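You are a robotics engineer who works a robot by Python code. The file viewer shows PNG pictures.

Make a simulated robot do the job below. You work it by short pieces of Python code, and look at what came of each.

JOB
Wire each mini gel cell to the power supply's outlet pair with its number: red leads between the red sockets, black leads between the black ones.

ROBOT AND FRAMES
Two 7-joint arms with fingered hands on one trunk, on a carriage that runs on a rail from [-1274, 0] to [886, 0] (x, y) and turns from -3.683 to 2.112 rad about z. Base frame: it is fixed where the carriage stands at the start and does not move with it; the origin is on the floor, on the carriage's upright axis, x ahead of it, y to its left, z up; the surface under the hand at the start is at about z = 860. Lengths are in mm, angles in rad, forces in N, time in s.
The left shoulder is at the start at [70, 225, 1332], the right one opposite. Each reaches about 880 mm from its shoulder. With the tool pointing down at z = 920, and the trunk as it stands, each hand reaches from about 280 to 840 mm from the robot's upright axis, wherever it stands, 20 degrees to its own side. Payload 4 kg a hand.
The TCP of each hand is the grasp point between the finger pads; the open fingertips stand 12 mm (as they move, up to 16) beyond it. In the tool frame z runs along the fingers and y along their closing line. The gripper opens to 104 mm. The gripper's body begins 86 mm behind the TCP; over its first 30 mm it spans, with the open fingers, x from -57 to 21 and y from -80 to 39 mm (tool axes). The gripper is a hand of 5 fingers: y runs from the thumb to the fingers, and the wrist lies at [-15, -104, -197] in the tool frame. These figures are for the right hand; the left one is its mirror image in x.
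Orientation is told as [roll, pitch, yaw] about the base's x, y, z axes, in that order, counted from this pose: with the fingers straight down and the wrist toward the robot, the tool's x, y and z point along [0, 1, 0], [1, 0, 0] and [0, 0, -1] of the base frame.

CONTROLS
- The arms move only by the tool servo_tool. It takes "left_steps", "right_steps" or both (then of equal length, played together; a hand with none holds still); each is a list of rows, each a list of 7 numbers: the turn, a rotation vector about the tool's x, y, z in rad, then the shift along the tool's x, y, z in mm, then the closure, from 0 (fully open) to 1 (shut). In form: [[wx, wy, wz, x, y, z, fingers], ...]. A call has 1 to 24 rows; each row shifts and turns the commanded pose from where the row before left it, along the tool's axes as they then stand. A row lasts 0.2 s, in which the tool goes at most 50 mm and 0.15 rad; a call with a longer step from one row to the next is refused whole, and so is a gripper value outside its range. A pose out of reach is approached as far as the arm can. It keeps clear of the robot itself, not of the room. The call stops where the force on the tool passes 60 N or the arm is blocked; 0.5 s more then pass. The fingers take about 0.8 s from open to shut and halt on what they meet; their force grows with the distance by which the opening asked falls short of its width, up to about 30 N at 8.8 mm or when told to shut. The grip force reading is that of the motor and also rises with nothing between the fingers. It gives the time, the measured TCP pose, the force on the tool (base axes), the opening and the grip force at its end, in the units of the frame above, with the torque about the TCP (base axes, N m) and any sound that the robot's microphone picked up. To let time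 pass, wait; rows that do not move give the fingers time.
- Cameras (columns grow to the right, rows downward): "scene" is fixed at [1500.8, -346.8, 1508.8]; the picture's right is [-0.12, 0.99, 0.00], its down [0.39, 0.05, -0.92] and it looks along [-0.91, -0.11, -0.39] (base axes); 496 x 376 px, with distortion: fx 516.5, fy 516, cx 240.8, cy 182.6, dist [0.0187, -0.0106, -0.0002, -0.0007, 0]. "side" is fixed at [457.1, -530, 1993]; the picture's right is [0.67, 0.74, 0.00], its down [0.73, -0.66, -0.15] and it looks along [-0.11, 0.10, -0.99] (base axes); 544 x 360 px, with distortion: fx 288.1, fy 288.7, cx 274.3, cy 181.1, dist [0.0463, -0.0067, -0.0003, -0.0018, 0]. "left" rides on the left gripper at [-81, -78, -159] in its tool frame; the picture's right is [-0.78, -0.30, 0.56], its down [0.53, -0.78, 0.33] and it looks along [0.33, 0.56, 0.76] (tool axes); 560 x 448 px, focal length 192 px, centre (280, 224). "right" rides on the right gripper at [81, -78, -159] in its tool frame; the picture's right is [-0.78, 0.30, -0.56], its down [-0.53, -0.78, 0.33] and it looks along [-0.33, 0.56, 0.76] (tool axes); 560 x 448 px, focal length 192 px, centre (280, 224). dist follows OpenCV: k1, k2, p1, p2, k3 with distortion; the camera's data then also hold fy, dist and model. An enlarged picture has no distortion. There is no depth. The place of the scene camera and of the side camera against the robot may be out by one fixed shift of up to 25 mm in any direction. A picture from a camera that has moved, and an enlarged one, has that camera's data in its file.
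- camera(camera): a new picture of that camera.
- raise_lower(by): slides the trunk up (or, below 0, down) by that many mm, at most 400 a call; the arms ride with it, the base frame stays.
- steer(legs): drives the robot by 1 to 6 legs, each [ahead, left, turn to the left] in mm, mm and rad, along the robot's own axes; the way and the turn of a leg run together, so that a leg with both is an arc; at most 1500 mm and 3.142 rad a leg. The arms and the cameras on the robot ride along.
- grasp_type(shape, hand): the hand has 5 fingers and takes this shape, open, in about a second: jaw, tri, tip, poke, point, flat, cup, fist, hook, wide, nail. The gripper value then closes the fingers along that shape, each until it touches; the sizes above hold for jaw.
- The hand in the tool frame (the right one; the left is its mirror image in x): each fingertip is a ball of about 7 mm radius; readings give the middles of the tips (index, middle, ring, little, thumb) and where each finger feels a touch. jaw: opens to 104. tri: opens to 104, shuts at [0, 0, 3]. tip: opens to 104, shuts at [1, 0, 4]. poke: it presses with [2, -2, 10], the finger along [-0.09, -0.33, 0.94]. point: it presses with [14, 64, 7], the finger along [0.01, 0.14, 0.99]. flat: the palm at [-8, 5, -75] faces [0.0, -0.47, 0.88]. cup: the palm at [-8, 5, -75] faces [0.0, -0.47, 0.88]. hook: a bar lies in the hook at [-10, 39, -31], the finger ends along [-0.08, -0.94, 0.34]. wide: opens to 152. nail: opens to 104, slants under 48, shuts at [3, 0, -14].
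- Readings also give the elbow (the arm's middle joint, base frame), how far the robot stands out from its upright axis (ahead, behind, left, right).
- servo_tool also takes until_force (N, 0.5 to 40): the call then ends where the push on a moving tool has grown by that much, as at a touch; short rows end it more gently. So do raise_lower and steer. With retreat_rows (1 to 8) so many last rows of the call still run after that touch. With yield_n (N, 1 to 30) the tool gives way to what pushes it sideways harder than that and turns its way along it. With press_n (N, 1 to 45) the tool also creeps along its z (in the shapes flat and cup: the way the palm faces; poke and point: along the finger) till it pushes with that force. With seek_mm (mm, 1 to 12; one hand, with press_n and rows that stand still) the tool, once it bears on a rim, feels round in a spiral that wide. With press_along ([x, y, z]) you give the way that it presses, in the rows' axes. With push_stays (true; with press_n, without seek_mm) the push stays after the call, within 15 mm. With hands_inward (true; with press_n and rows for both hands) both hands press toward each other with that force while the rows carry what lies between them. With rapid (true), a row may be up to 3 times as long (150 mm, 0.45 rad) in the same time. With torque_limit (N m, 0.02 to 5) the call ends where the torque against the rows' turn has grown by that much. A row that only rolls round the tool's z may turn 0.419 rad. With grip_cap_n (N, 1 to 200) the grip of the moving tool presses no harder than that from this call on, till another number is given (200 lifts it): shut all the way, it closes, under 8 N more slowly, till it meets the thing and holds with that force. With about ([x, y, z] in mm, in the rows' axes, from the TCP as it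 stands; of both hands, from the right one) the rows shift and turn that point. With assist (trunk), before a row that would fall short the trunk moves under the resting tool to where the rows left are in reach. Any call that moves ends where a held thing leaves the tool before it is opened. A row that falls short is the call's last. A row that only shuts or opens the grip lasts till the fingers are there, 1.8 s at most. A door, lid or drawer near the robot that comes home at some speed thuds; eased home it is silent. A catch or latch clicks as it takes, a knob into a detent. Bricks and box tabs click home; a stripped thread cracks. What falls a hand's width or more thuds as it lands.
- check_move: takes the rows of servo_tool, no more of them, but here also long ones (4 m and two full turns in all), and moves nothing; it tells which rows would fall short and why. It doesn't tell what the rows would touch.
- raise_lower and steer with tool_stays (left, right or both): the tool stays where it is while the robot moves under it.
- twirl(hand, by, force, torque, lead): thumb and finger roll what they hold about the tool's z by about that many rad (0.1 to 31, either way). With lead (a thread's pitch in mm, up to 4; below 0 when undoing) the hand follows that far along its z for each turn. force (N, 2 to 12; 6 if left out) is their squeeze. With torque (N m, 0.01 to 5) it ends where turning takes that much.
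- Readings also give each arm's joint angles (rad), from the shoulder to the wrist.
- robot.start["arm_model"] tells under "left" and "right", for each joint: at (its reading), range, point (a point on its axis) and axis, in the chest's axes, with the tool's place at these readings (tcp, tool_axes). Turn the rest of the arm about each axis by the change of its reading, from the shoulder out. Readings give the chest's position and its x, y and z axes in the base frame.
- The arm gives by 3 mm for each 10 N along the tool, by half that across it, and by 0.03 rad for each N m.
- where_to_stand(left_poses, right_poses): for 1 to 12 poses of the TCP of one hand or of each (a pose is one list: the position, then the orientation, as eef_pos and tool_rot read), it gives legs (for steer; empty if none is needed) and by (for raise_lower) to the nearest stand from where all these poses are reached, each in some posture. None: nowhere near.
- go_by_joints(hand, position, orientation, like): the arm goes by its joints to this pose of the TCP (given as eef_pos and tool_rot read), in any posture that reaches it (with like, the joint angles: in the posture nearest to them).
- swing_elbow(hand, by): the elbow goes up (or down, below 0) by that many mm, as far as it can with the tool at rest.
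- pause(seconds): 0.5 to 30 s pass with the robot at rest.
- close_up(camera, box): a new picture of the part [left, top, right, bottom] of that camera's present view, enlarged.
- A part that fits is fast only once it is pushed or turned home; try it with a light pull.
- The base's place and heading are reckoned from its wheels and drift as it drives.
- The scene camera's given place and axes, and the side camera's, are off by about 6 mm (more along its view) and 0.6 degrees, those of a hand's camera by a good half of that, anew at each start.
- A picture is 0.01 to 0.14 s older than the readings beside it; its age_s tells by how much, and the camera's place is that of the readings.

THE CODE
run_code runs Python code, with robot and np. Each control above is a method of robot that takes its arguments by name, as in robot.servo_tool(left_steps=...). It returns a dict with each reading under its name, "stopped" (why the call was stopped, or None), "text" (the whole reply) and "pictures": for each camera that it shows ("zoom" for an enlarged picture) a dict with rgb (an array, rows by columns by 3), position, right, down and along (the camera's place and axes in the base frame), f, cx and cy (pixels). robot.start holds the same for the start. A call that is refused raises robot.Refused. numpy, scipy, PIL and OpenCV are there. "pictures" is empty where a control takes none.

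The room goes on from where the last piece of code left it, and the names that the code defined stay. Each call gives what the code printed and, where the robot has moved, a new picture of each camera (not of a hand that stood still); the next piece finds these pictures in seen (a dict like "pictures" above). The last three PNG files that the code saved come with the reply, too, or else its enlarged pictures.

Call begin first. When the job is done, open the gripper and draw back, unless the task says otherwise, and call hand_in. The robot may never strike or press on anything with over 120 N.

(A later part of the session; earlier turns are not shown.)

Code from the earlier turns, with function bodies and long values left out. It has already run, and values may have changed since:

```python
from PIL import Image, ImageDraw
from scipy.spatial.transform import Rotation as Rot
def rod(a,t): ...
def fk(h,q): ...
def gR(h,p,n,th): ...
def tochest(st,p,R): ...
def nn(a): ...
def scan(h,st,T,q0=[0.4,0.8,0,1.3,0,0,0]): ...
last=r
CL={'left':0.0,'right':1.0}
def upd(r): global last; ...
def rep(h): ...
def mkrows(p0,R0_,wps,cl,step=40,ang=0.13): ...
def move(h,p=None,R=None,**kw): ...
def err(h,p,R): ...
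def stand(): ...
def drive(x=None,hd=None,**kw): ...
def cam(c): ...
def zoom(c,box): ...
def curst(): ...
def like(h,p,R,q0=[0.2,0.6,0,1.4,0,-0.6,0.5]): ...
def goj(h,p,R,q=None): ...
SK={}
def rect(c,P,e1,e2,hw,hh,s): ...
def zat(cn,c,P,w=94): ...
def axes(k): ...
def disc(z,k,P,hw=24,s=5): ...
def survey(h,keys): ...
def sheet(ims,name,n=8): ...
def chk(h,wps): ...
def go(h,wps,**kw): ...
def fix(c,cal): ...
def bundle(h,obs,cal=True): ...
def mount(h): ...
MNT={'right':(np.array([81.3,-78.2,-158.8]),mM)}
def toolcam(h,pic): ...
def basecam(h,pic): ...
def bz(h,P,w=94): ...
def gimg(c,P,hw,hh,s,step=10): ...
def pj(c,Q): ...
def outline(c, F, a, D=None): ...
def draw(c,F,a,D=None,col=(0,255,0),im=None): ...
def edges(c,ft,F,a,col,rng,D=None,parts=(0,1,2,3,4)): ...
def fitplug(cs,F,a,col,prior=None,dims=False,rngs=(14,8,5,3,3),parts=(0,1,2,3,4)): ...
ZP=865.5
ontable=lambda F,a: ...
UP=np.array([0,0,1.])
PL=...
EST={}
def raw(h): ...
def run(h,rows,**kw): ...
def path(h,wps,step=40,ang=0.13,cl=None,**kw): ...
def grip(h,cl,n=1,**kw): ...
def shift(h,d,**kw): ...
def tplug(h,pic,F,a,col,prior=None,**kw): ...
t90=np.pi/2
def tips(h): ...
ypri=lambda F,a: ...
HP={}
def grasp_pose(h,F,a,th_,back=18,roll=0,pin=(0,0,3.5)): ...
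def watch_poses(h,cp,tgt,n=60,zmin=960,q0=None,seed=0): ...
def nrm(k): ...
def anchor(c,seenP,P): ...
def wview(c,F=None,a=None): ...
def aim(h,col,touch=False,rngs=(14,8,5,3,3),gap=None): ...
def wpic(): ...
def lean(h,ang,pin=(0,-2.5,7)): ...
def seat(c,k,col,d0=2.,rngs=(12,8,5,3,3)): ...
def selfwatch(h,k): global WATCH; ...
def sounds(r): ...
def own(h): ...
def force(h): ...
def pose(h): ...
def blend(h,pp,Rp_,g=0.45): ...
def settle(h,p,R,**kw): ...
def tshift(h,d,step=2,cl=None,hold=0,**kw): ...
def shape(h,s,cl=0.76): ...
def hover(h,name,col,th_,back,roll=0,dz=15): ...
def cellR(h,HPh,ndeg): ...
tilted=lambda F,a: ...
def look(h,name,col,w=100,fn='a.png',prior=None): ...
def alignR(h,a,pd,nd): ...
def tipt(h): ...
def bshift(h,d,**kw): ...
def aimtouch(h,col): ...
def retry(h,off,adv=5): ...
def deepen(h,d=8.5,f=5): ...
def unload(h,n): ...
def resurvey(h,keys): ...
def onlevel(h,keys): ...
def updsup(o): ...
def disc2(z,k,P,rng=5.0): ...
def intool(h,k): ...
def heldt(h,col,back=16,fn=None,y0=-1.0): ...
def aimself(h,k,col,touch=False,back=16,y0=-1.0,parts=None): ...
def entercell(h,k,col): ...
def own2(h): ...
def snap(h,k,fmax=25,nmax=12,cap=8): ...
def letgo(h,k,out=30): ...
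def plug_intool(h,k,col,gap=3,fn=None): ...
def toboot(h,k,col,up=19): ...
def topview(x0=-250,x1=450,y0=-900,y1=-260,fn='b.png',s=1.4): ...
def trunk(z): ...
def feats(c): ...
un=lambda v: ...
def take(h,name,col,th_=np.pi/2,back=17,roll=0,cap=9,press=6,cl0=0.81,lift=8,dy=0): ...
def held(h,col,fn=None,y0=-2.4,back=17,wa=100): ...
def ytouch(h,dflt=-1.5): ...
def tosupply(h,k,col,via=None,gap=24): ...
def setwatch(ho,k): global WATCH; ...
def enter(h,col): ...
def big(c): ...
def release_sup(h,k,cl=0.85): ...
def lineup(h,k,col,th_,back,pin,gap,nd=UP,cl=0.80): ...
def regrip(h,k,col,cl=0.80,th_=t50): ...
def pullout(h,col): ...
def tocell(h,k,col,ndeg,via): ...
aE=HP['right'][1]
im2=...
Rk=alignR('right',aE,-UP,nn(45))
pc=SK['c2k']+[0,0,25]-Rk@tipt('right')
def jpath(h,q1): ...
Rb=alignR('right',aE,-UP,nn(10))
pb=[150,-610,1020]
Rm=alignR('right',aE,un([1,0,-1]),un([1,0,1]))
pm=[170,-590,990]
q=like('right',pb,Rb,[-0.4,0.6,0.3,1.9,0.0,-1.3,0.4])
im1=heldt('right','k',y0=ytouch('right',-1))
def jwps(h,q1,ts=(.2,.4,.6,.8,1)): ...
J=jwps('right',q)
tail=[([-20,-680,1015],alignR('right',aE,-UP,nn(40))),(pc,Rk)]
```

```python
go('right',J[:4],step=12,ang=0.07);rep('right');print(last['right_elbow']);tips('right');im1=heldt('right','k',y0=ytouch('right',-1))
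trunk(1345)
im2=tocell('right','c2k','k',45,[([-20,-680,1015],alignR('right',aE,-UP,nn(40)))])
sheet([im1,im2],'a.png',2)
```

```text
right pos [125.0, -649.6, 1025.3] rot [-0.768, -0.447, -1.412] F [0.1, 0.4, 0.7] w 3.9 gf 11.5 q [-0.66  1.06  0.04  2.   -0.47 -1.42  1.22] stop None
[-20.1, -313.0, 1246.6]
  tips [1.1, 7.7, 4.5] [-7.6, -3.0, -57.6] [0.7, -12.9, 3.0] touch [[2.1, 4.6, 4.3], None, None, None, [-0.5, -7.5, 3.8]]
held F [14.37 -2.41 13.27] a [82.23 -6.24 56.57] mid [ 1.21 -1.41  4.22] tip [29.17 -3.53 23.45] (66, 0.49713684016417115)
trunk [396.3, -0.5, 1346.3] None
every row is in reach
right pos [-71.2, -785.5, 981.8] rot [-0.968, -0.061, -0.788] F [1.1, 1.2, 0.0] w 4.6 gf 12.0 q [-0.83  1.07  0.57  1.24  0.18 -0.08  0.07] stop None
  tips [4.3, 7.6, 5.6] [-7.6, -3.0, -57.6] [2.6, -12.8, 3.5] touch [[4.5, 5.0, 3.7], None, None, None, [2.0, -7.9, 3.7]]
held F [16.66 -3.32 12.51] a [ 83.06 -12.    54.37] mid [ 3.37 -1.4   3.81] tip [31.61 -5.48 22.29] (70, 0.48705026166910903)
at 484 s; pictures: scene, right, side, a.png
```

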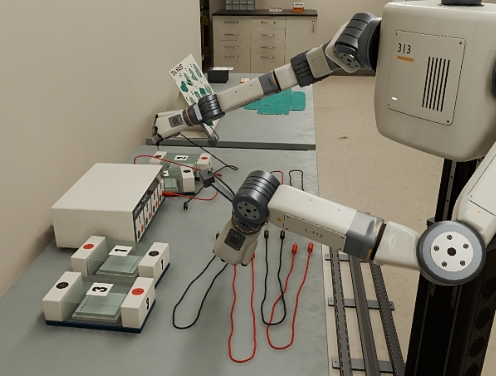

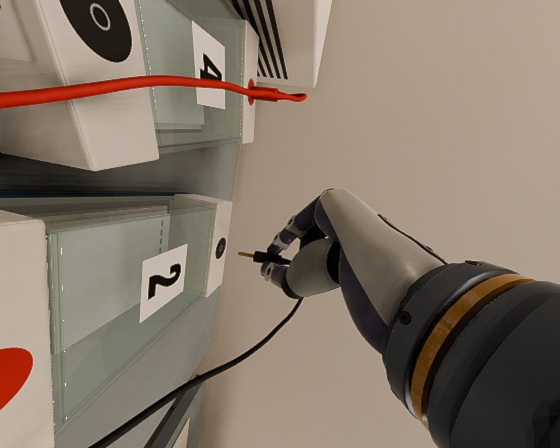

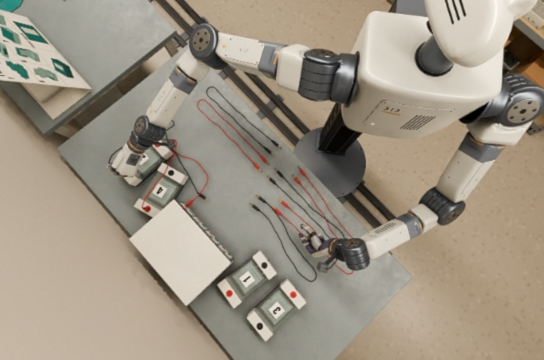

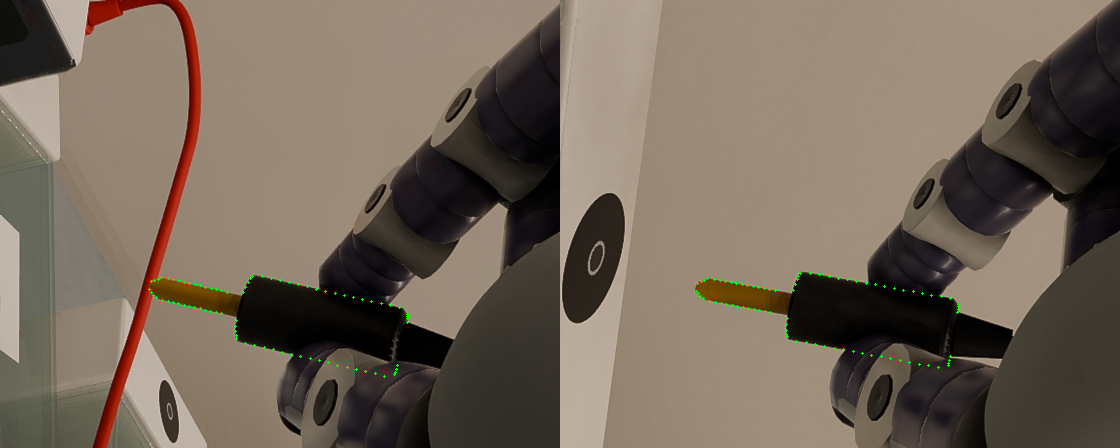

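```python
def straighten(h,n,g=0.75):
    p,R=pose(h);a=R@HP[h][1];w=np.cross(a,-n)
    if np.linalg.norm(w)>0.04:
        T=p+R@tipt(h);R2=Rot.from_rotvec(w*g).as_matrix()@R;move(h,T-R2@tipt(h),R2,ang=0.04);print('straightened',np.degrees(w*g))
def entercell(h,k,col):
    n=UP;ims=[];lat=lambda o:o-n*(o@n);y0=ytouch(h,-1)
    straighten(h,n)
    off,im=aimself(h,k,col,y0=y0)
    bshift(h,-lat(off)*.9+n*(6-off@n),step=4,hold=1)
    off,im=aimself(h,k,col,y0=y0)
    for i in range(2):
        if np.linalg.norm(lat(off))>0.8:
            bshift(h,-lat(off)*.9,hold=1);off,im=aimself(h,k,col,y0=y0)
    ims.append(im);g=off@n
    r=bshift(h,-n*(g+9),step=1,until_force=2.2);rep(h);p,R=raw(h);print('tip depth by reading',round(-(p+R@tipt(h)-SK[k])@n,1))
    off,im=aimself(h,k,col,touch=True,y0=y0);ims.append(im);b=own2(h);ims.append(b[130:400,40:440] if h=='right' else b[130:400,120:520]);sheet(ims,'a.png',3);return r,lat(off)
r,off=entercell('right','c2k','k')
```

```text
straightened [-2.48 -1.08  0.  ]
tip-socket [ 0.83  3.98 20.89] kin [ 1.02  3.63 22.62] a [ -0.63   1.49 -99.99] (68, 0.4905256564288907) disc 12.16 90
tip-socket [ 0.41 -1.94  6.58] kin [ 0.85 -2.41  7.47] a [  2.93  -4.86 -99.84] (67, 0.49652441979847306) disc 12.13 90
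tip-socket [-0.09 -0.52  6.43] kin [ 0.21 -0.54  7.66] a [  1.87  -4.79 -99.87] (67, 0.41172714958664247) disc 12.14 90
right pos [-71.7, -785.6, 954.7] rot [-0.988, -0.103, -0.783] F [-0.9, 0.1, 0.5] w 3.9 gf 12.1 q [-0.66  0.98  0.51  1.16  0.11 -0.01  0.01] stop stopped in row 15 (right hand): the force on the tool changed by as much as was asked; the commanded pose now lies on the row's line, as far along as the tool got
tip depth by reading 4.3
tip-socket [ 8.42 22.01  0.2 ] kin [ 0.88  0.1  -4.12] a [ -1.    -3.82 -99.92] (56, 0.5029785872220018) disc 12.19 85
at 490 s; pictures: scene, right, side, a.png
```

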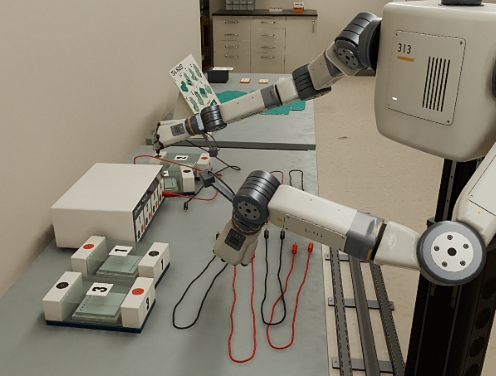

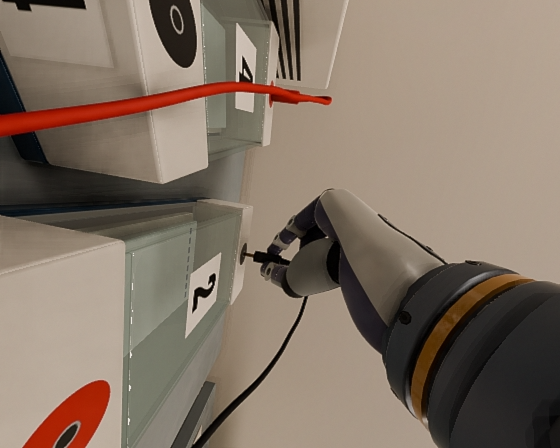

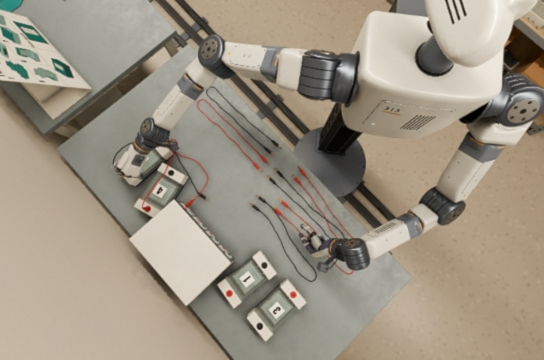

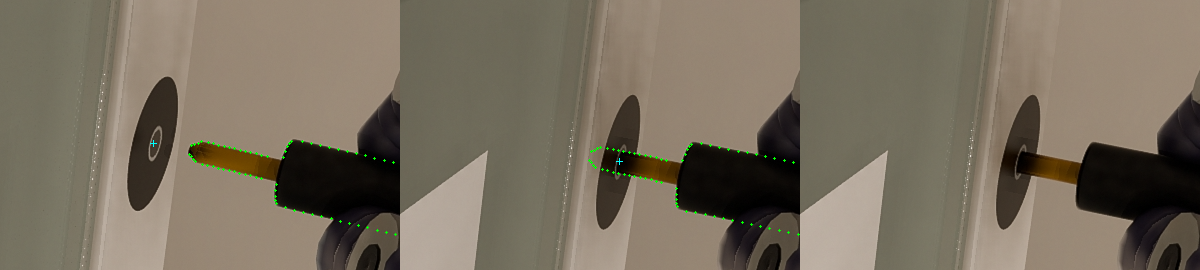

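```python
def snap(h,k,fmax=24,nmax=14,cl=0.98):
    n=nrm(k);grip(h,cl,4,grip_cap_n=20);rep(h);tips(h);ims=[own2(h)];R_=pose(h)[1];ok=False
    for i in range(nmax):
        f=force(h)@n;st=4.0 if f<8 else 1.6
        r=tshift(h,R_.T@(-n*st),step=1.4,hold=2);s=sounds(r);t=last.get(h+'_touch');print('  F',force(h),'pos',last[h+'_eef_pos'],t and (t[0],t[4]),s)
        if s: ok=True;break
        if r['stopped'] or force(h)@n>fmax:break
    tips(h);ims.append(own2(h));sheet([i[130:430,40:520] for i in ims],'a.png',2);print('SNAP' if ok else 'NO SNAP');return ok
def letgo(h,k,cl=0.85):
    n=nrm(k);f=force(h)@n
    if f>3: bshift(h,n*min(f*.38,9),step=2.5,hold=1)
    grip(h,cl,4);rep(h);tips(h)
    if abs(last[h+'_fingertips'][0][1])<11 or abs(last[h+'_fingertips'][4][1])<11: raise RuntimeError('finger held')
    r=bshift(h,n*5,step=2,until_force=2.5)
    if r['stopped']: rep(h);raise RuntimeError('snag')
r=bshift('right',[0,0,-5],step=1,until_force=3.5);grip('right',1.0,2);rep('right')
if toboot('right','c2k','k'): ok=snap('right','c2k')
```

```text
right pos [-73.7, -785.5, 950.5] rot [-0.987, -0.103, -0.783] F [-0.24, 0.2, 2.39] w 4.4 gf 11.7 q [-0.64  0.98  0.5   1.14  0.11  0.01  0.  ] stop None
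socket in tool [39.36 -5.01 29.27] kin [40.43 -5.13 29.75] r 12.13 85
plug in tool F [31.74 -4.59 24.34] a(base) [  2.84  -2.41 -99.93] (50, 0.31461575203731673) gap 9.1
to boot [ 0.71 -1.22  2.13]
socket in tool [39.11 -3.91 27.18] kin [40.05 -4.49 27.75] r 12.12 85
plug in tool F [31.35 -3.48 22.17] a(base) [  2.84  -2.31 -99.93] (50, 0.35660309723010575) gap 9.2
to boot [ 0.31 -0.08 -0.01]
right pos [-74.2, -787.2, 969.2] rot [-0.987, -0.103, -0.783] F [-1.0, 0.3, 1.0] w 17.9 gf 0.0 q [-0.72  1.    0.55  1.18  0.13 -0.02  0.03] stop None
right pos [-74.4, -787.0, 969.3] rot [-0.987, -0.103, -0.783] F [0.06, 0.01, 0.02] w 0.0 gf 0.7 q [-0.72  1.    0.55  1.18  0.13 -0.02  0.03] stop None
  tips [0.7, 6.5, 4.1] [-9.4, -3.6, -51.3] [0.6, -7.5, 2.7] touch None
  F [0.07 0.06 1.92] pos [-73.7, -786.5, 965.4] ([6.5, 2.6, 7.1], None) []
  F [ 0.23 -0.25  3.46] pos [-73.6, -785.7, 962.5] ([5.5, 4.3, 6.4], [4.9, -4.4, 6.8]) []
  F [ 0.03 -0.48  6.58] pos [-72.7, -785.8, 961.2] ([3.9, 4.3, 6.0], [3.7, -5.1, 5.1]) []
  F [-0.11 -0.96  7.91] pos [-72.1, -786.3, 957.5] ([3.1, 4.1, 6.5], [1.0, -6.2, 5.4]) []
  F [0.39 0.1  8.09] pos [-72.9, -786.8, 953.6] ([1.1, 3.7, 5.6], [-0.4, -6.0, 4.3]) []
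  F [-0.79 -0.94  1.95] pos [-74.8, -786.6, 947.6] ([1.2, 4.7, 4.1], [-0.9, -4.6, 1.0]) []
  F [-1.72 -1.9   3.29] pos [-74.3, -786.7, 943.6] ([1.2, 5.3, 4.4], [-1.6, -4.1, 1.6]) []
  F [-1.82 -1.07  3.22] pos [-73.7, -787.0, 940.6] ([1.2, 5.5, 3.6], [-1.5, -6.3, 1.5]) []
  F [-1.61 -2.03  2.62] pos [-73.5, -786.0, 936.1] ([0.6, 5.0, 3.9], [0.1, -5.7, 0.5]) []
  F [-0.81 -1.34  2.95] pos [-72.7, -786.8, 932.3] ([0.7, 6.0, 4.1], [-0.6, -5.0, 1.1]) []
  F [-1.07 -1.43  3.93] pos [-73.5, -787.2, 928.6] ([1.7, 6.2, 4.7], [-0.7, -4.8, 1.6]) []
  F [-2.26 -0.34  8.1 ] pos [-73.3, -787.3, 928.3] ([3.2, 10.5, 9.0], [-0.8, -7.4, 2.6]) []
  F [-3.86 -0.5  10.61] pos [-73.0, -787.5, 928.2] ([2.9, 10.8, 10.3], [0.1, -7.1, 2.8]) []
  F [-3.81 -1.14 13.09] pos [-73.8, -786.4, 928.8] ([2.7, 11.4, 11.0], [-1.0, -7.5, 4.1]) []
  tips [0.7, 9.6, 5.9] [-9.8, -4.4, -48.5] [-3.3, -11.7, 2.9] touch [[2.7, 11.4, 11.0], None, None, None, [-1.0, -7.5, 4.1]]
NO SNAP
at 514 s; pictures: scene, right, side, b.png, a.png
```

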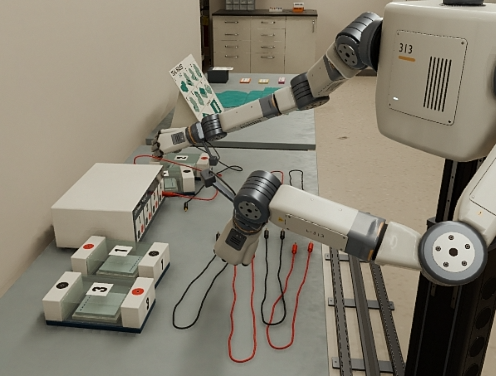

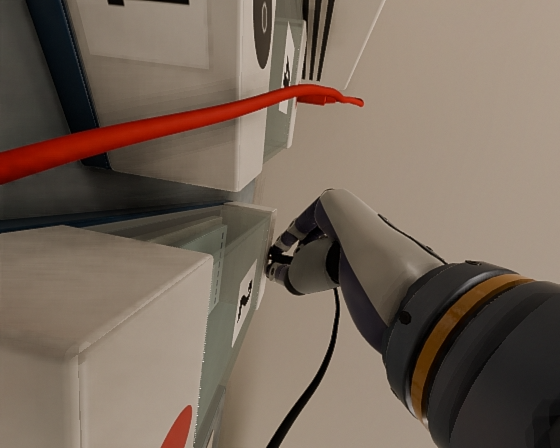

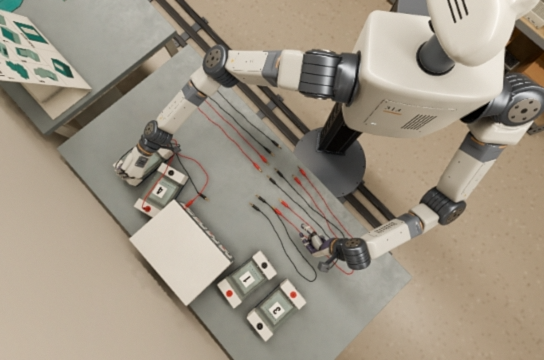

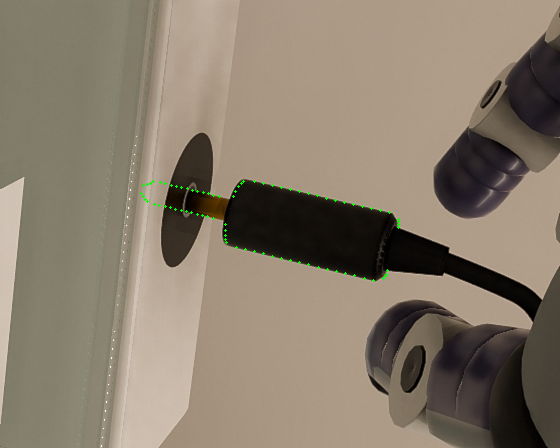

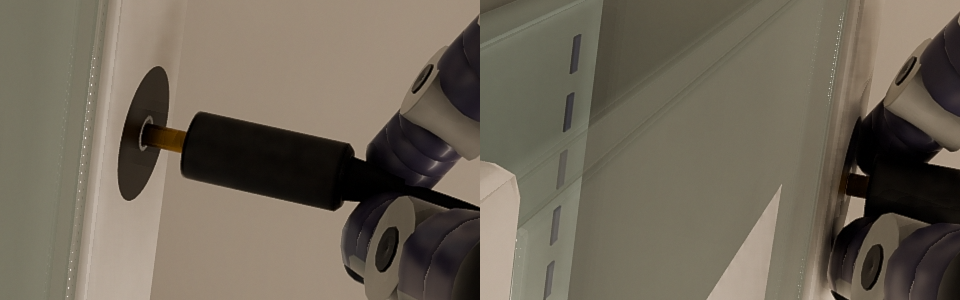

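```python
def snap(h,k,fmax=24,nmax=14,cap=8):
    n=nrm(k);grip(h,1.0,5,grip_cap_n=cap);rep(h);tips(h);ims=[own2(h)];R_=pose(h)[1];ok=False
    for i in range(nmax):
        f=force(h)@n;st=3.5 if f<8 else 1.6
        r=tshift(h,R_.T@(-n*st),step=1.4,hold=2);s=sounds(r);t=last.get(h+'_touch');p,R=raw(h);ht=(p+R@[0,0,3.5]-SK[k])@n
        print('  F',force(h),'ht',round(ht,1),t and (t[0],t[4]),s)
        if s: ok=True;break
        if r['stopped'] or force(h)@n>fmax or ht<29:break
    tips(h);ims.append(own2(h));sheet([i[130:430,40:520] for i in ims],'a.png',2);print('SNAP' if ok else 'NO SNAP');return ok
bshift('right',[0,0,7],step=2,hold=1);grip('right',0.83,3);rep('right')
r=bshift('right',[0,0,30],step=3,until_force=3);rep('right')
if not r['stopped'] and toboot('right','c2k','k',0): ok=snap('right','c2k')
```

```text
right pos [-74.8, -786.8, 930.6] rot [-0.989, -0.1, -0.782] F [0.02, -0.42, 1.97] w 19.4 gf 0.2 q [-0.56  0.95  0.45  1.06  0.08  0.04 -0.02] stop None
right pos [-74.7, -785.6, 956.9] rot [-0.988, -0.103, -0.784] F [-0.9, 0.1, -0.5] w 15.1 gf 0.1 q [-0.67  0.99  0.52  1.15  0.11 -0.    0.01] stop None
socket in tool [28.76 -2.04 21.27] kin [30.23 -3.11 21.83] r 12.33 82
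plug in tool F [25.26 -1.68 19.04] a(base) [   0.45   -0.06 -100.  ] (50, 0.39535838714127347) gap 4.2
to boot [-5.7   2.89 -3.1 ]
socket in tool [34.81 -5.09 25.01] kin [36.29 -5.95 25.79] r 12.35 77
plug in tool F [31.34 -4.75 22.8 ] a(base) [   0.47   -0.18 -100.  ] (50, 0.3117642688685902) gap 4.1
to boot [ 0.4  -0.22  0.63]
right pos [-72.6, -787.1, 965.6] rot [-0.988, -0.103, -0.784] F [-0.9, 0.3, 0.9] w 15.1 gf 0.0 q [-0.69  1.    0.53  1.17  0.12 -0.02  0.02] stop None
right pos [-72.6, -787.1, 965.5] rot [-0.988, -0.103, -0.784] F [-0.19, 0.12, 0.26] w 0.1 gf 8.0 q [-0.69  1.    0.53  1.17  0.12 -0.02  0.02] stop None
  tips [2.0, 4.1, 3.8] [-9.1, -3.4, -54.7] [0.0, -8.2, 4.4] touch None
  F [-0.23  0.01  4.06] ht 41.1 None []
  F [-1.23 -0.51  6.61] ht 39.8 ([6.4, 2.4, 6.4], [3.6, -5.7, 6.8]) []
  F [-2.7  -0.62 10.35] ht 38.1 ([4.2, 1.9, 7.6], [4.3, -5.6, 5.7]) []
  F [-2.55 -0.91 13.27] ht 37.7 ([4.9, 2.6, 5.5], [2.7, -6.3, 7.1]) []
  F [-0.92 -0.38  9.78] ht 33.2 ([5.2, 2.5, 6.6], [3.6, -5.9, 6.6]) ['heard: snap']
  tips [2.0, 4.1, 3.8] [-9.2, -3.0, -57.9] [-2.0, -5.4, 3.6] touch [[5.2, 2.5, 6.6], None, None, None, [3.6, -5.9, 6.6]]
SNAP
at 529 s; pictures: scene, right, side, b.png, a.png
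```

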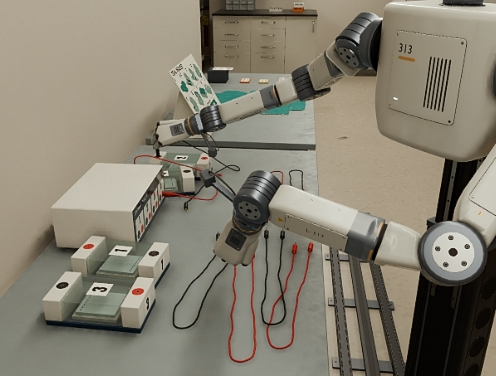

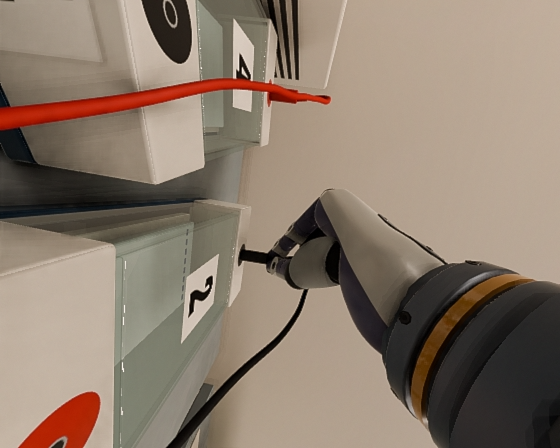

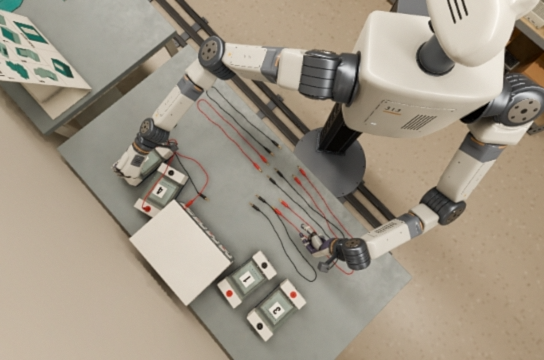

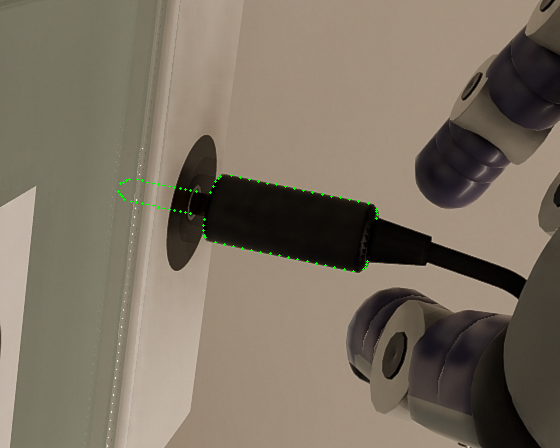

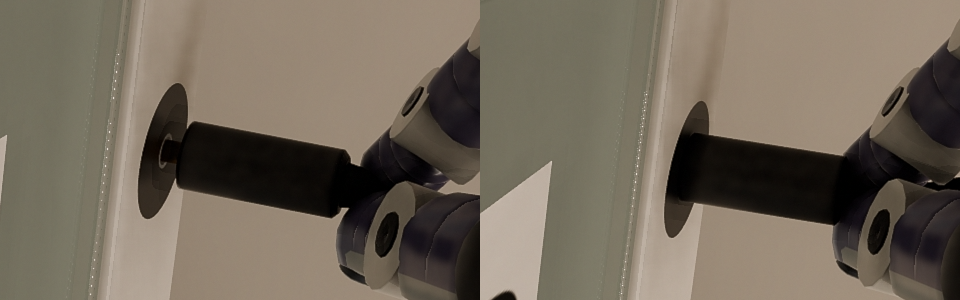

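```python
def letgo(h,k,cl=0.82):
    n=nrm(k);f=force(h)@n
    if f>4: bshift(h,n*min((f-3)*.36,8),step=2,hold=1)
    grip(h,cl,4);rep(h);tips(h)
    if abs(last[h+'_fingertips'][0][1])<11 or abs(last[h+'_fingertips'][4][1])<11: Image.fromarray(own2(h)).save('a.png');raise RuntimeError('finger held')
def away(h,d,f=2.5):
    r=bshift(h,d,step=4,until_force=f)
    if r['stopped']:
        grip(h,CL[h],2);rep(h)
        if np.linalg.norm(force(h))>1.0: raise RuntimeError('snag')
        print('false stop')
letgo('right','c2k')
away('right',np.array(nn(45))*25+[0,0,12]);Image.fromarray(own2('right')).save('a.png')
away('right',np.array(nn(45))*40+[0,0,45]);rep('right')
```

```text
right pos [-71.3, -789.2, 956.4] rot [-0.989, -0.106, -0.784] F [-0.64, -0.18, 0.27] w 19.4 gf 0.1 q [-0.65  0.99  0.51  1.15  0.11 -0.01  0.01] stop None
  tips [0.1, 16.5, 4.0] [-8.5, -3.7, -46.9] [0.6, -17.6, 3.0] touch None
right pos [-27.5, -743.0, 1009.8] rot [-0.984, -0.103, -0.783] F [0.2, -0.3, -0.2] w 19.4 gf 0.2 q [-0.94  0.9   0.76  1.57  0.14 -0.25  0.01] stop None
at 538 s; pictures: scene, right, side, a.png
```

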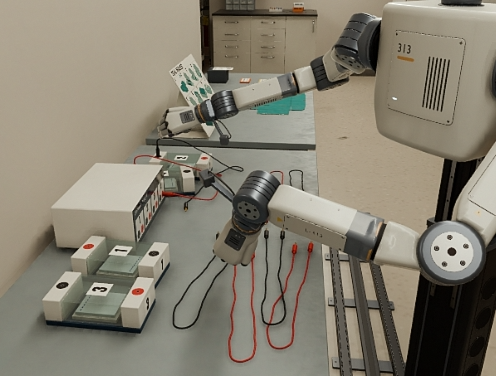

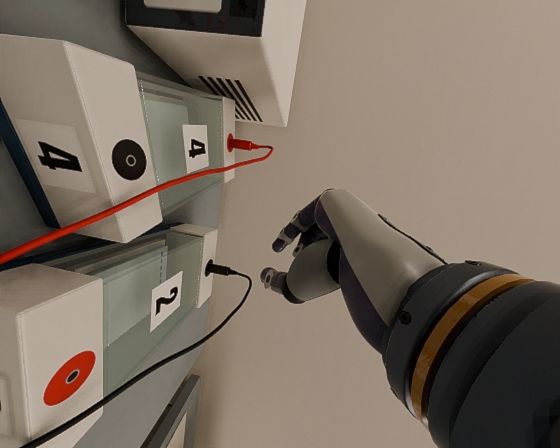

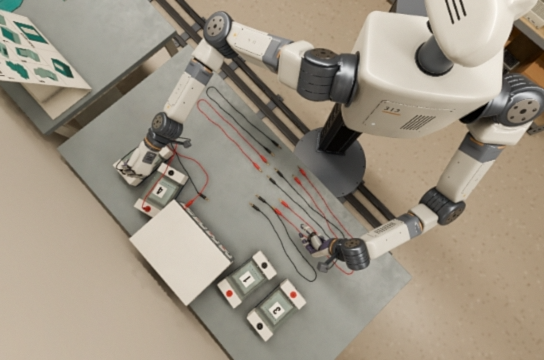

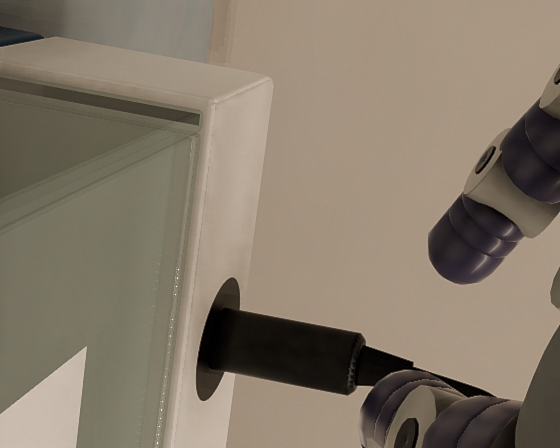

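```python
upd(robot.swing_elbow(hand='right',by=-150));EST.clear();rep('right');print(last['right_elbow'])
go('right',[([60,-680,1060],alignR('right',aE,un([.7,0,-.7]),un([.7,0,.7]))),([190,-640,1020],gR('right',[1,0,0],UP,t90))],step=30);trunk(1415)
shape('right','tri',0.80);rep('right');print(last['right_elbow'])
gimg(bz('right',[160,-600,865],280),[160,-600,ZP],170,110,3,20).save('a.png')
```

```text
right pos [-26.3, -743.5, 1009.9] rot [-0.985, -0.101, -0.781] F [-0.5, -0.1, 0.2] w 19.4 gf 0.1 q [-0.32  0.5   1.02  1.57  0.84 -0.64 -1.41] stop None
[72.0, -244.0, 1068.4]
trunk [396.2, -0.4, 1413.0] None
right pos [189.6, -639.6, 1022.0] rot [-0.001, -0.001, -1.574] F [-0.04, 0.16, 0.04] w 20.1 gf 0.1 q [ 0.06  0.12  0.91  1.96  0.16 -1.45 -0.19] stop None
[238.5, -254.2, 1079.2]
at 548 s; pictures: scene, right, side, a.png
```

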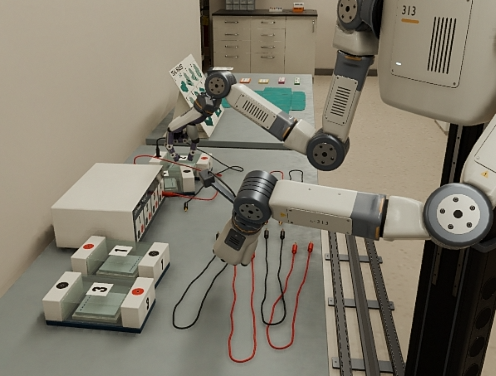

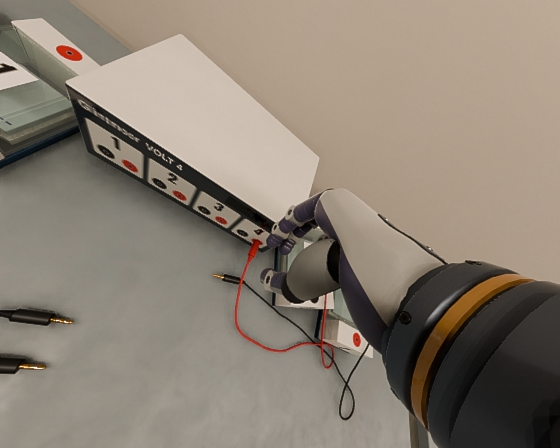

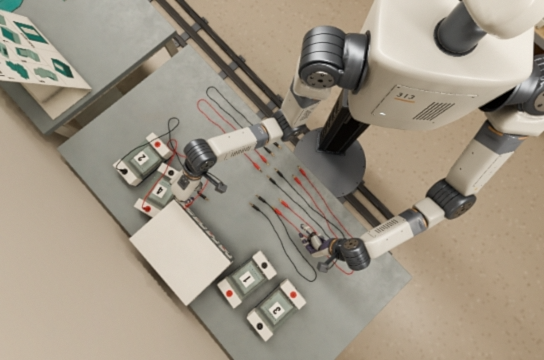

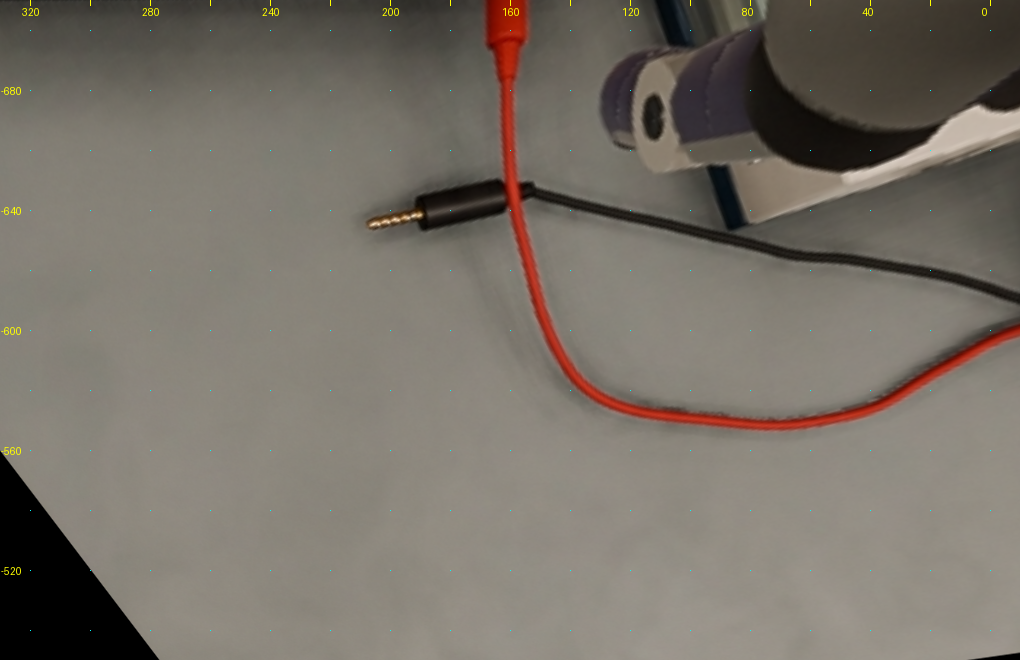

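```python
PL['F1']=(np.array([189.5,-639.5,ZP]),un([.975,.22,0]));look('right','F1','k')
def drag(h,name,col,d,back=-7,turn=0,cap=4):
    pg,Rg=grasp_pose(h,*PL[name],t90,back=back,pin=(0,-0.7,3.5))
    go(h,[(pg+[0,0,60],Rg)],step=25,cl=0.86)
    r=move(h,pg+[0,0,16],Rg,step=5,until_force=3)
    if r['stopped']: rep(h);raise RuntimeError('touch')
    settle(h,pg+[0,0,12],Rg,step=4);r=move(h,pg+[0,0,-5],Rg,step=1.4,until_force=2.5);rep(h);tips(h);ims=[own(h)]
    grip(h,1.0,6,grip_cap_n=cap);rep(h);tips(h);ims.append(own(h))
    p,R=pose(h);r=move(h,p+np.array(d)+[0,0,1.0],rod([0,0,1],turn)@R,step=5,ang=0.06,until_force=5);rep(h);tips(h);ims.append(own(h))
    grip(h,0.82,3);bshift(h,[0,0,14],step=4);sheet([i[100:448,50:510] for i in ims],'b.png',3)
    p2,R2=pose(h);F,a=PL[name];PL[name]=(F+np.array(d),rod([0,0,1],turn)@a)
go('right',[([230,-610,990],None)]);shape('right','tip',0.86)
drag('right','F1','k',[62,22,0])
gimg(bz('right',PL['F1'][0],140),PL['F1'][0],70,45,6).save('a.png')
```

```text
F1 [ 190.11 -638.75  865.5 ] [97.72 21.22  0.04] (82, 0.45131986805644)
STOPPED stopped in row 10 (right hand): the force on the tool changed by as much as was asked; the commanded pose now lies on the row's line, as far along as the tool got
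right pos [197.4, -640.2, 872.3] rot [0.002, 0.004, -1.361] F [-1.1, -0.9, -0.1] w 15.0 gf 0.0 q [-0.22  0.3   0.62  1.55  0.47 -0.91 -0.17] stop stopped in row 10 (right hand): the force on the tool changed by as much as was asked; the commanded pose now lies on the row's line, as far along as the tool got
  tips [0.6, 14.3, 4.0] [-8.1, -3.5, -46.5] [-0.5, -15.7, 3.4] touch None
right pos [198.9, -638.9, 874.3] rot [0.002, 0.004, -1.361] F [0.31, -0.09, 1.74] w 0.1 gf 3.8 q [-0.22  0.3   0.62  1.56  0.47 -0.91 -0.16] stop None
  tips [2.0, 3.1, 4.3] [-8.3, -2.9, -54.6] [-0.1, -6.0, 2.5] touch [[0.9, 0.2, 5.8], None, None, None, None]
right pos [260.8, -618.1, 873.3] rot [0.0, 0.005, -1.358] F [0.1, 0.2, 0.0] w 0.1 gf 3.2 q [-0.21  0.22  0.51  1.67  0.3  -0.94 -0.01] stop None
  tips [2.0, 3.1, 4.3] [-8.3, -2.9, -54.6] [-0.9, -4.6, 2.5] touch None
at 566 s; pictures: scene, right, side, b.png, a.png
```

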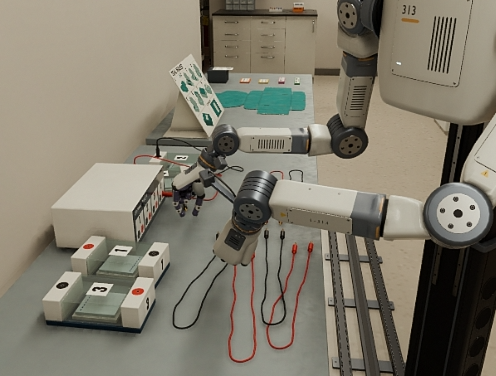

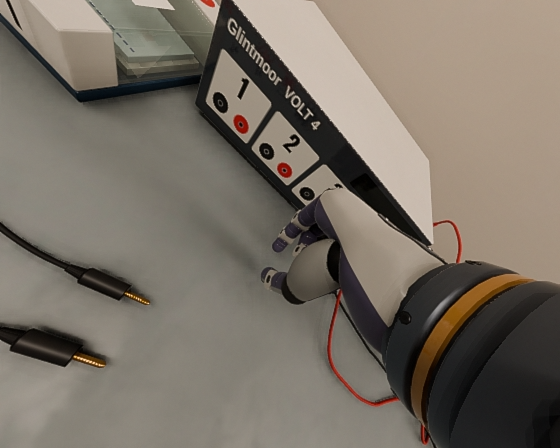

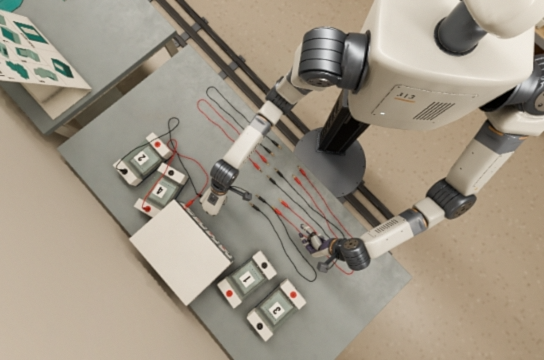

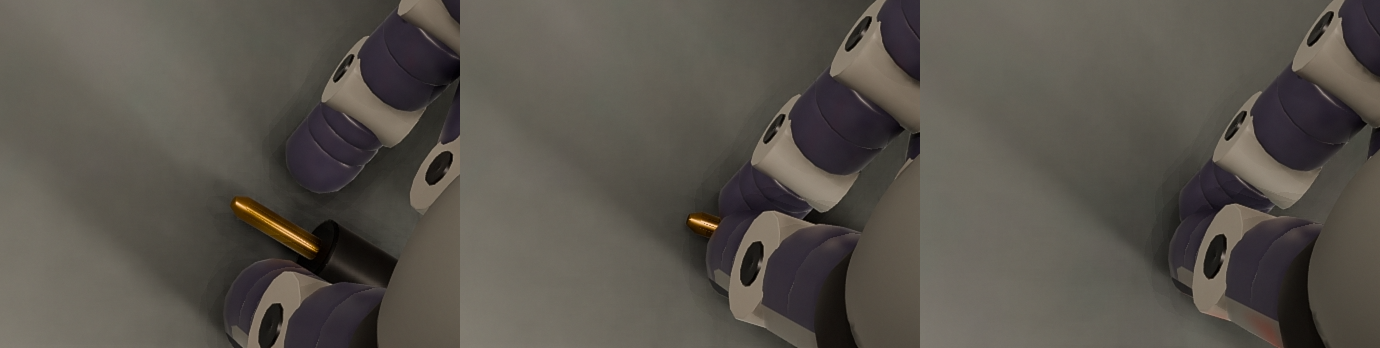

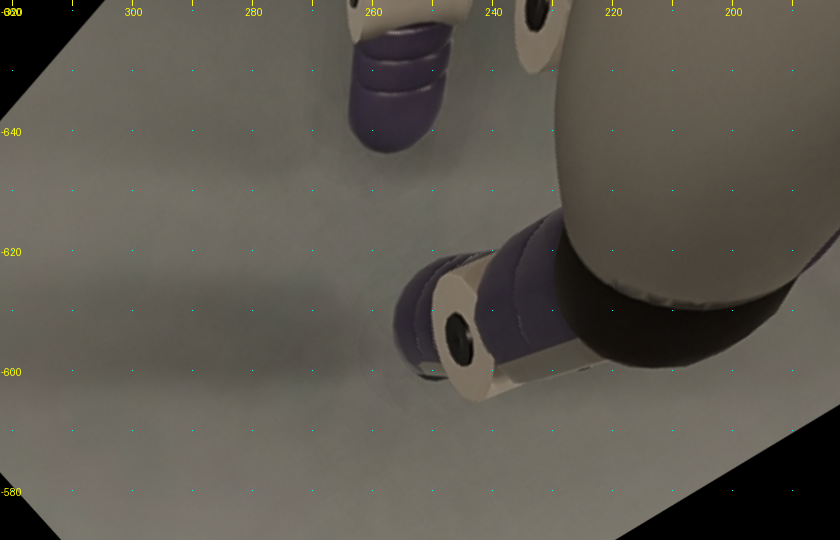

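```python
go('right',[([240,-610,930],None),([200,-670,1000],gR('right',[1,0,0],UP,np.radians(80)))],step=25)
gimg(bz('right',[190,-630,865],140),[190,-630,ZP],70,45,6).save('a.png')
Image.fromarray(bz('left',[190,-650,875],94)['rgb']).save('b.png')
```

```text
at 568 s; pictures: scene, right, side, a.png, b.png
```

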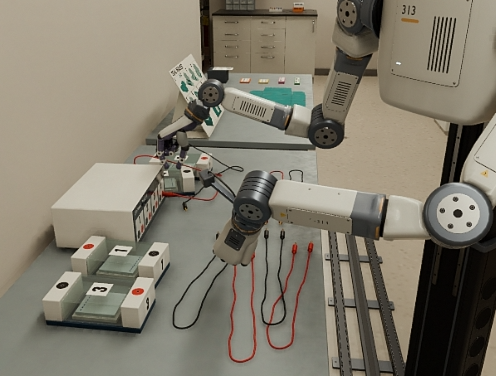

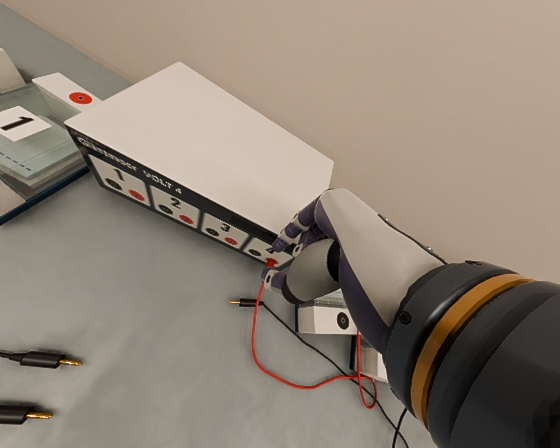

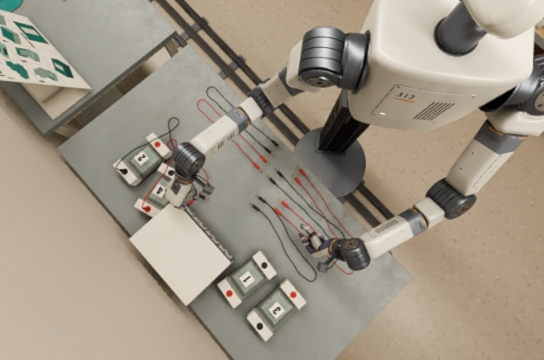

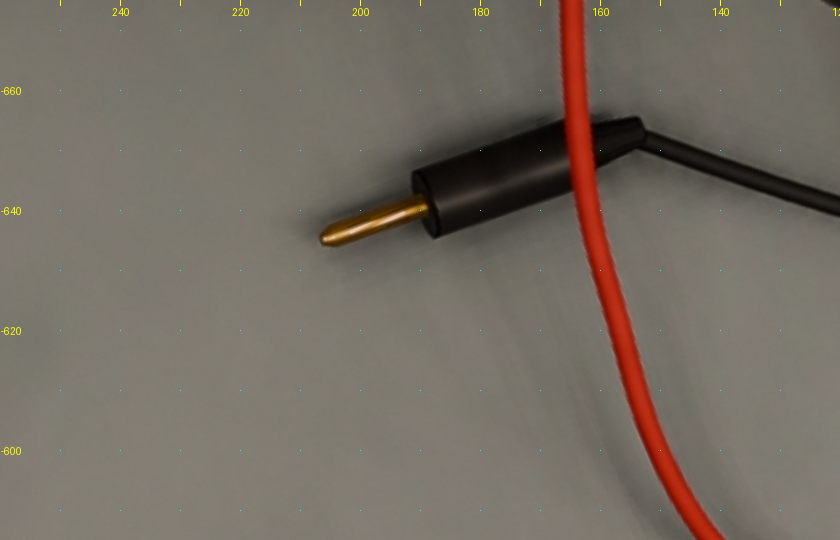

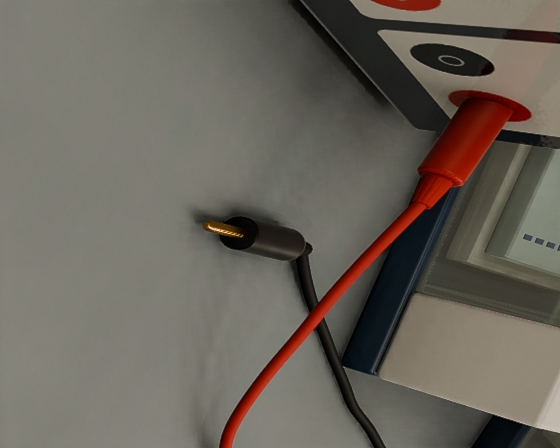

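```python
PL['F1']=(np.array([189,-641,ZP]),un([.95,.32,0]));look('right','F1','k')
def drag(h,name,col,d,back=5.5,turn=0,cap=6,dyaw=0,th_=t90,cl=0.83,ahead=28):
    F,a=PL[name];c=F-back*a;pg,Rg=grasp_pose(h,c,rod([0,0,1],dyaw)@a,th_,back=0,pin=(0,-0.7,3.5))
    go(h,[(pg+a*ahead+[0,0,70],Rg)],step=25,cl=cl);settle(h,pg+a*ahead+[0,0,14],Rg,step=10);look(h,name,col,fn=None)
    F,a=PL[name];c=F-back*a;pg,Rg=grasp_pose(h,c,rod([0,0,1],dyaw)@a,th_,back=0,pin=(0,-0.7,3.5))
    settle(h,pg+a*ahead+[0,0,8],Rg,step=6)
    r=move(h,pg+[0,0,8],Rg,step=3,until_force=3);rep(h);ims=[own(h)]
    r=bshift(h,[0,0,-12],step=1.4,until_force=2.5);rep(h);tips(h)
    grip(h,1.0,7,grip_cap_n=cap);rep(h);tips(h);ims.append(own(h))
    p,R=pose(h);r=move(h,p+np.array(d)+[0,0,1.5],rod([0,0,1],turn)@R,step=5,ang=0.06,until_force=5);rep(h);tips(h);ims.append(own(h))
    grip(h,0.82,3);bshift(h,[0,0,14],step=4);sheet([i[100:448,50:510] for i in ims],'b.png',3)
    PL[name]=(c+np.array(d)+back*rod([0,0,1],turn)@a,rod([0,0,1],turn)@a)
drag('right','F1','k',[62,25,0],dyaw=np.radians(6),th_=np.radians(95),turn=-0.25)
gimg(bz('right',PL['F1'][0],140),PL['F1'][0],70,45,6).save('a.png')
```

```text
F1 [ 189.43 -640.84  865.5 ] [94.67 32.22 -0.02] (73, 0.31282536244952364)
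F1 [ 192.28 -637.39  865.5 ] [100.     0.32  -0.04] (28, 1.1748224783596892)
Traceback (most recent call last):
  File "code92", line 14, in <module>
    drag('right','F1','k',[62,25,0],dyaw=np.radians(6),th_=np.radians(95),turn=-0.25)
    ~~~~^^^^^^^^^^^^^^^^^^^^^^^^^^^^^^^^^^^^^^^^^^^^^^^^^^^^^^^^^^^^^^^^^^^^^^^^^^^^^
  File "code92", line 5, in drag
    go(h,[(pg+a*ahead+[0,0,70],Rg)],step=25,cl=cl);settle(h,pg+a*ahead+[0,0,14],Rg,step=10);look(h,name,col,fn=None)
                                                                                            ~~~~^^^^^^^^^^^^^^^^^^^^
  File "code55", line 8, in look
    if q[0]<45 or q[1]>0.8: Image.fromarray(im).save('bad.png');raise RuntimeError('poor fit')
                                                                ^^^^^^^^^^^^^^^^^^^^^^^^^^^^^^
RuntimeError: poor fit
at 572 s; pictures: scene, right, side, a.png, bad.png
```

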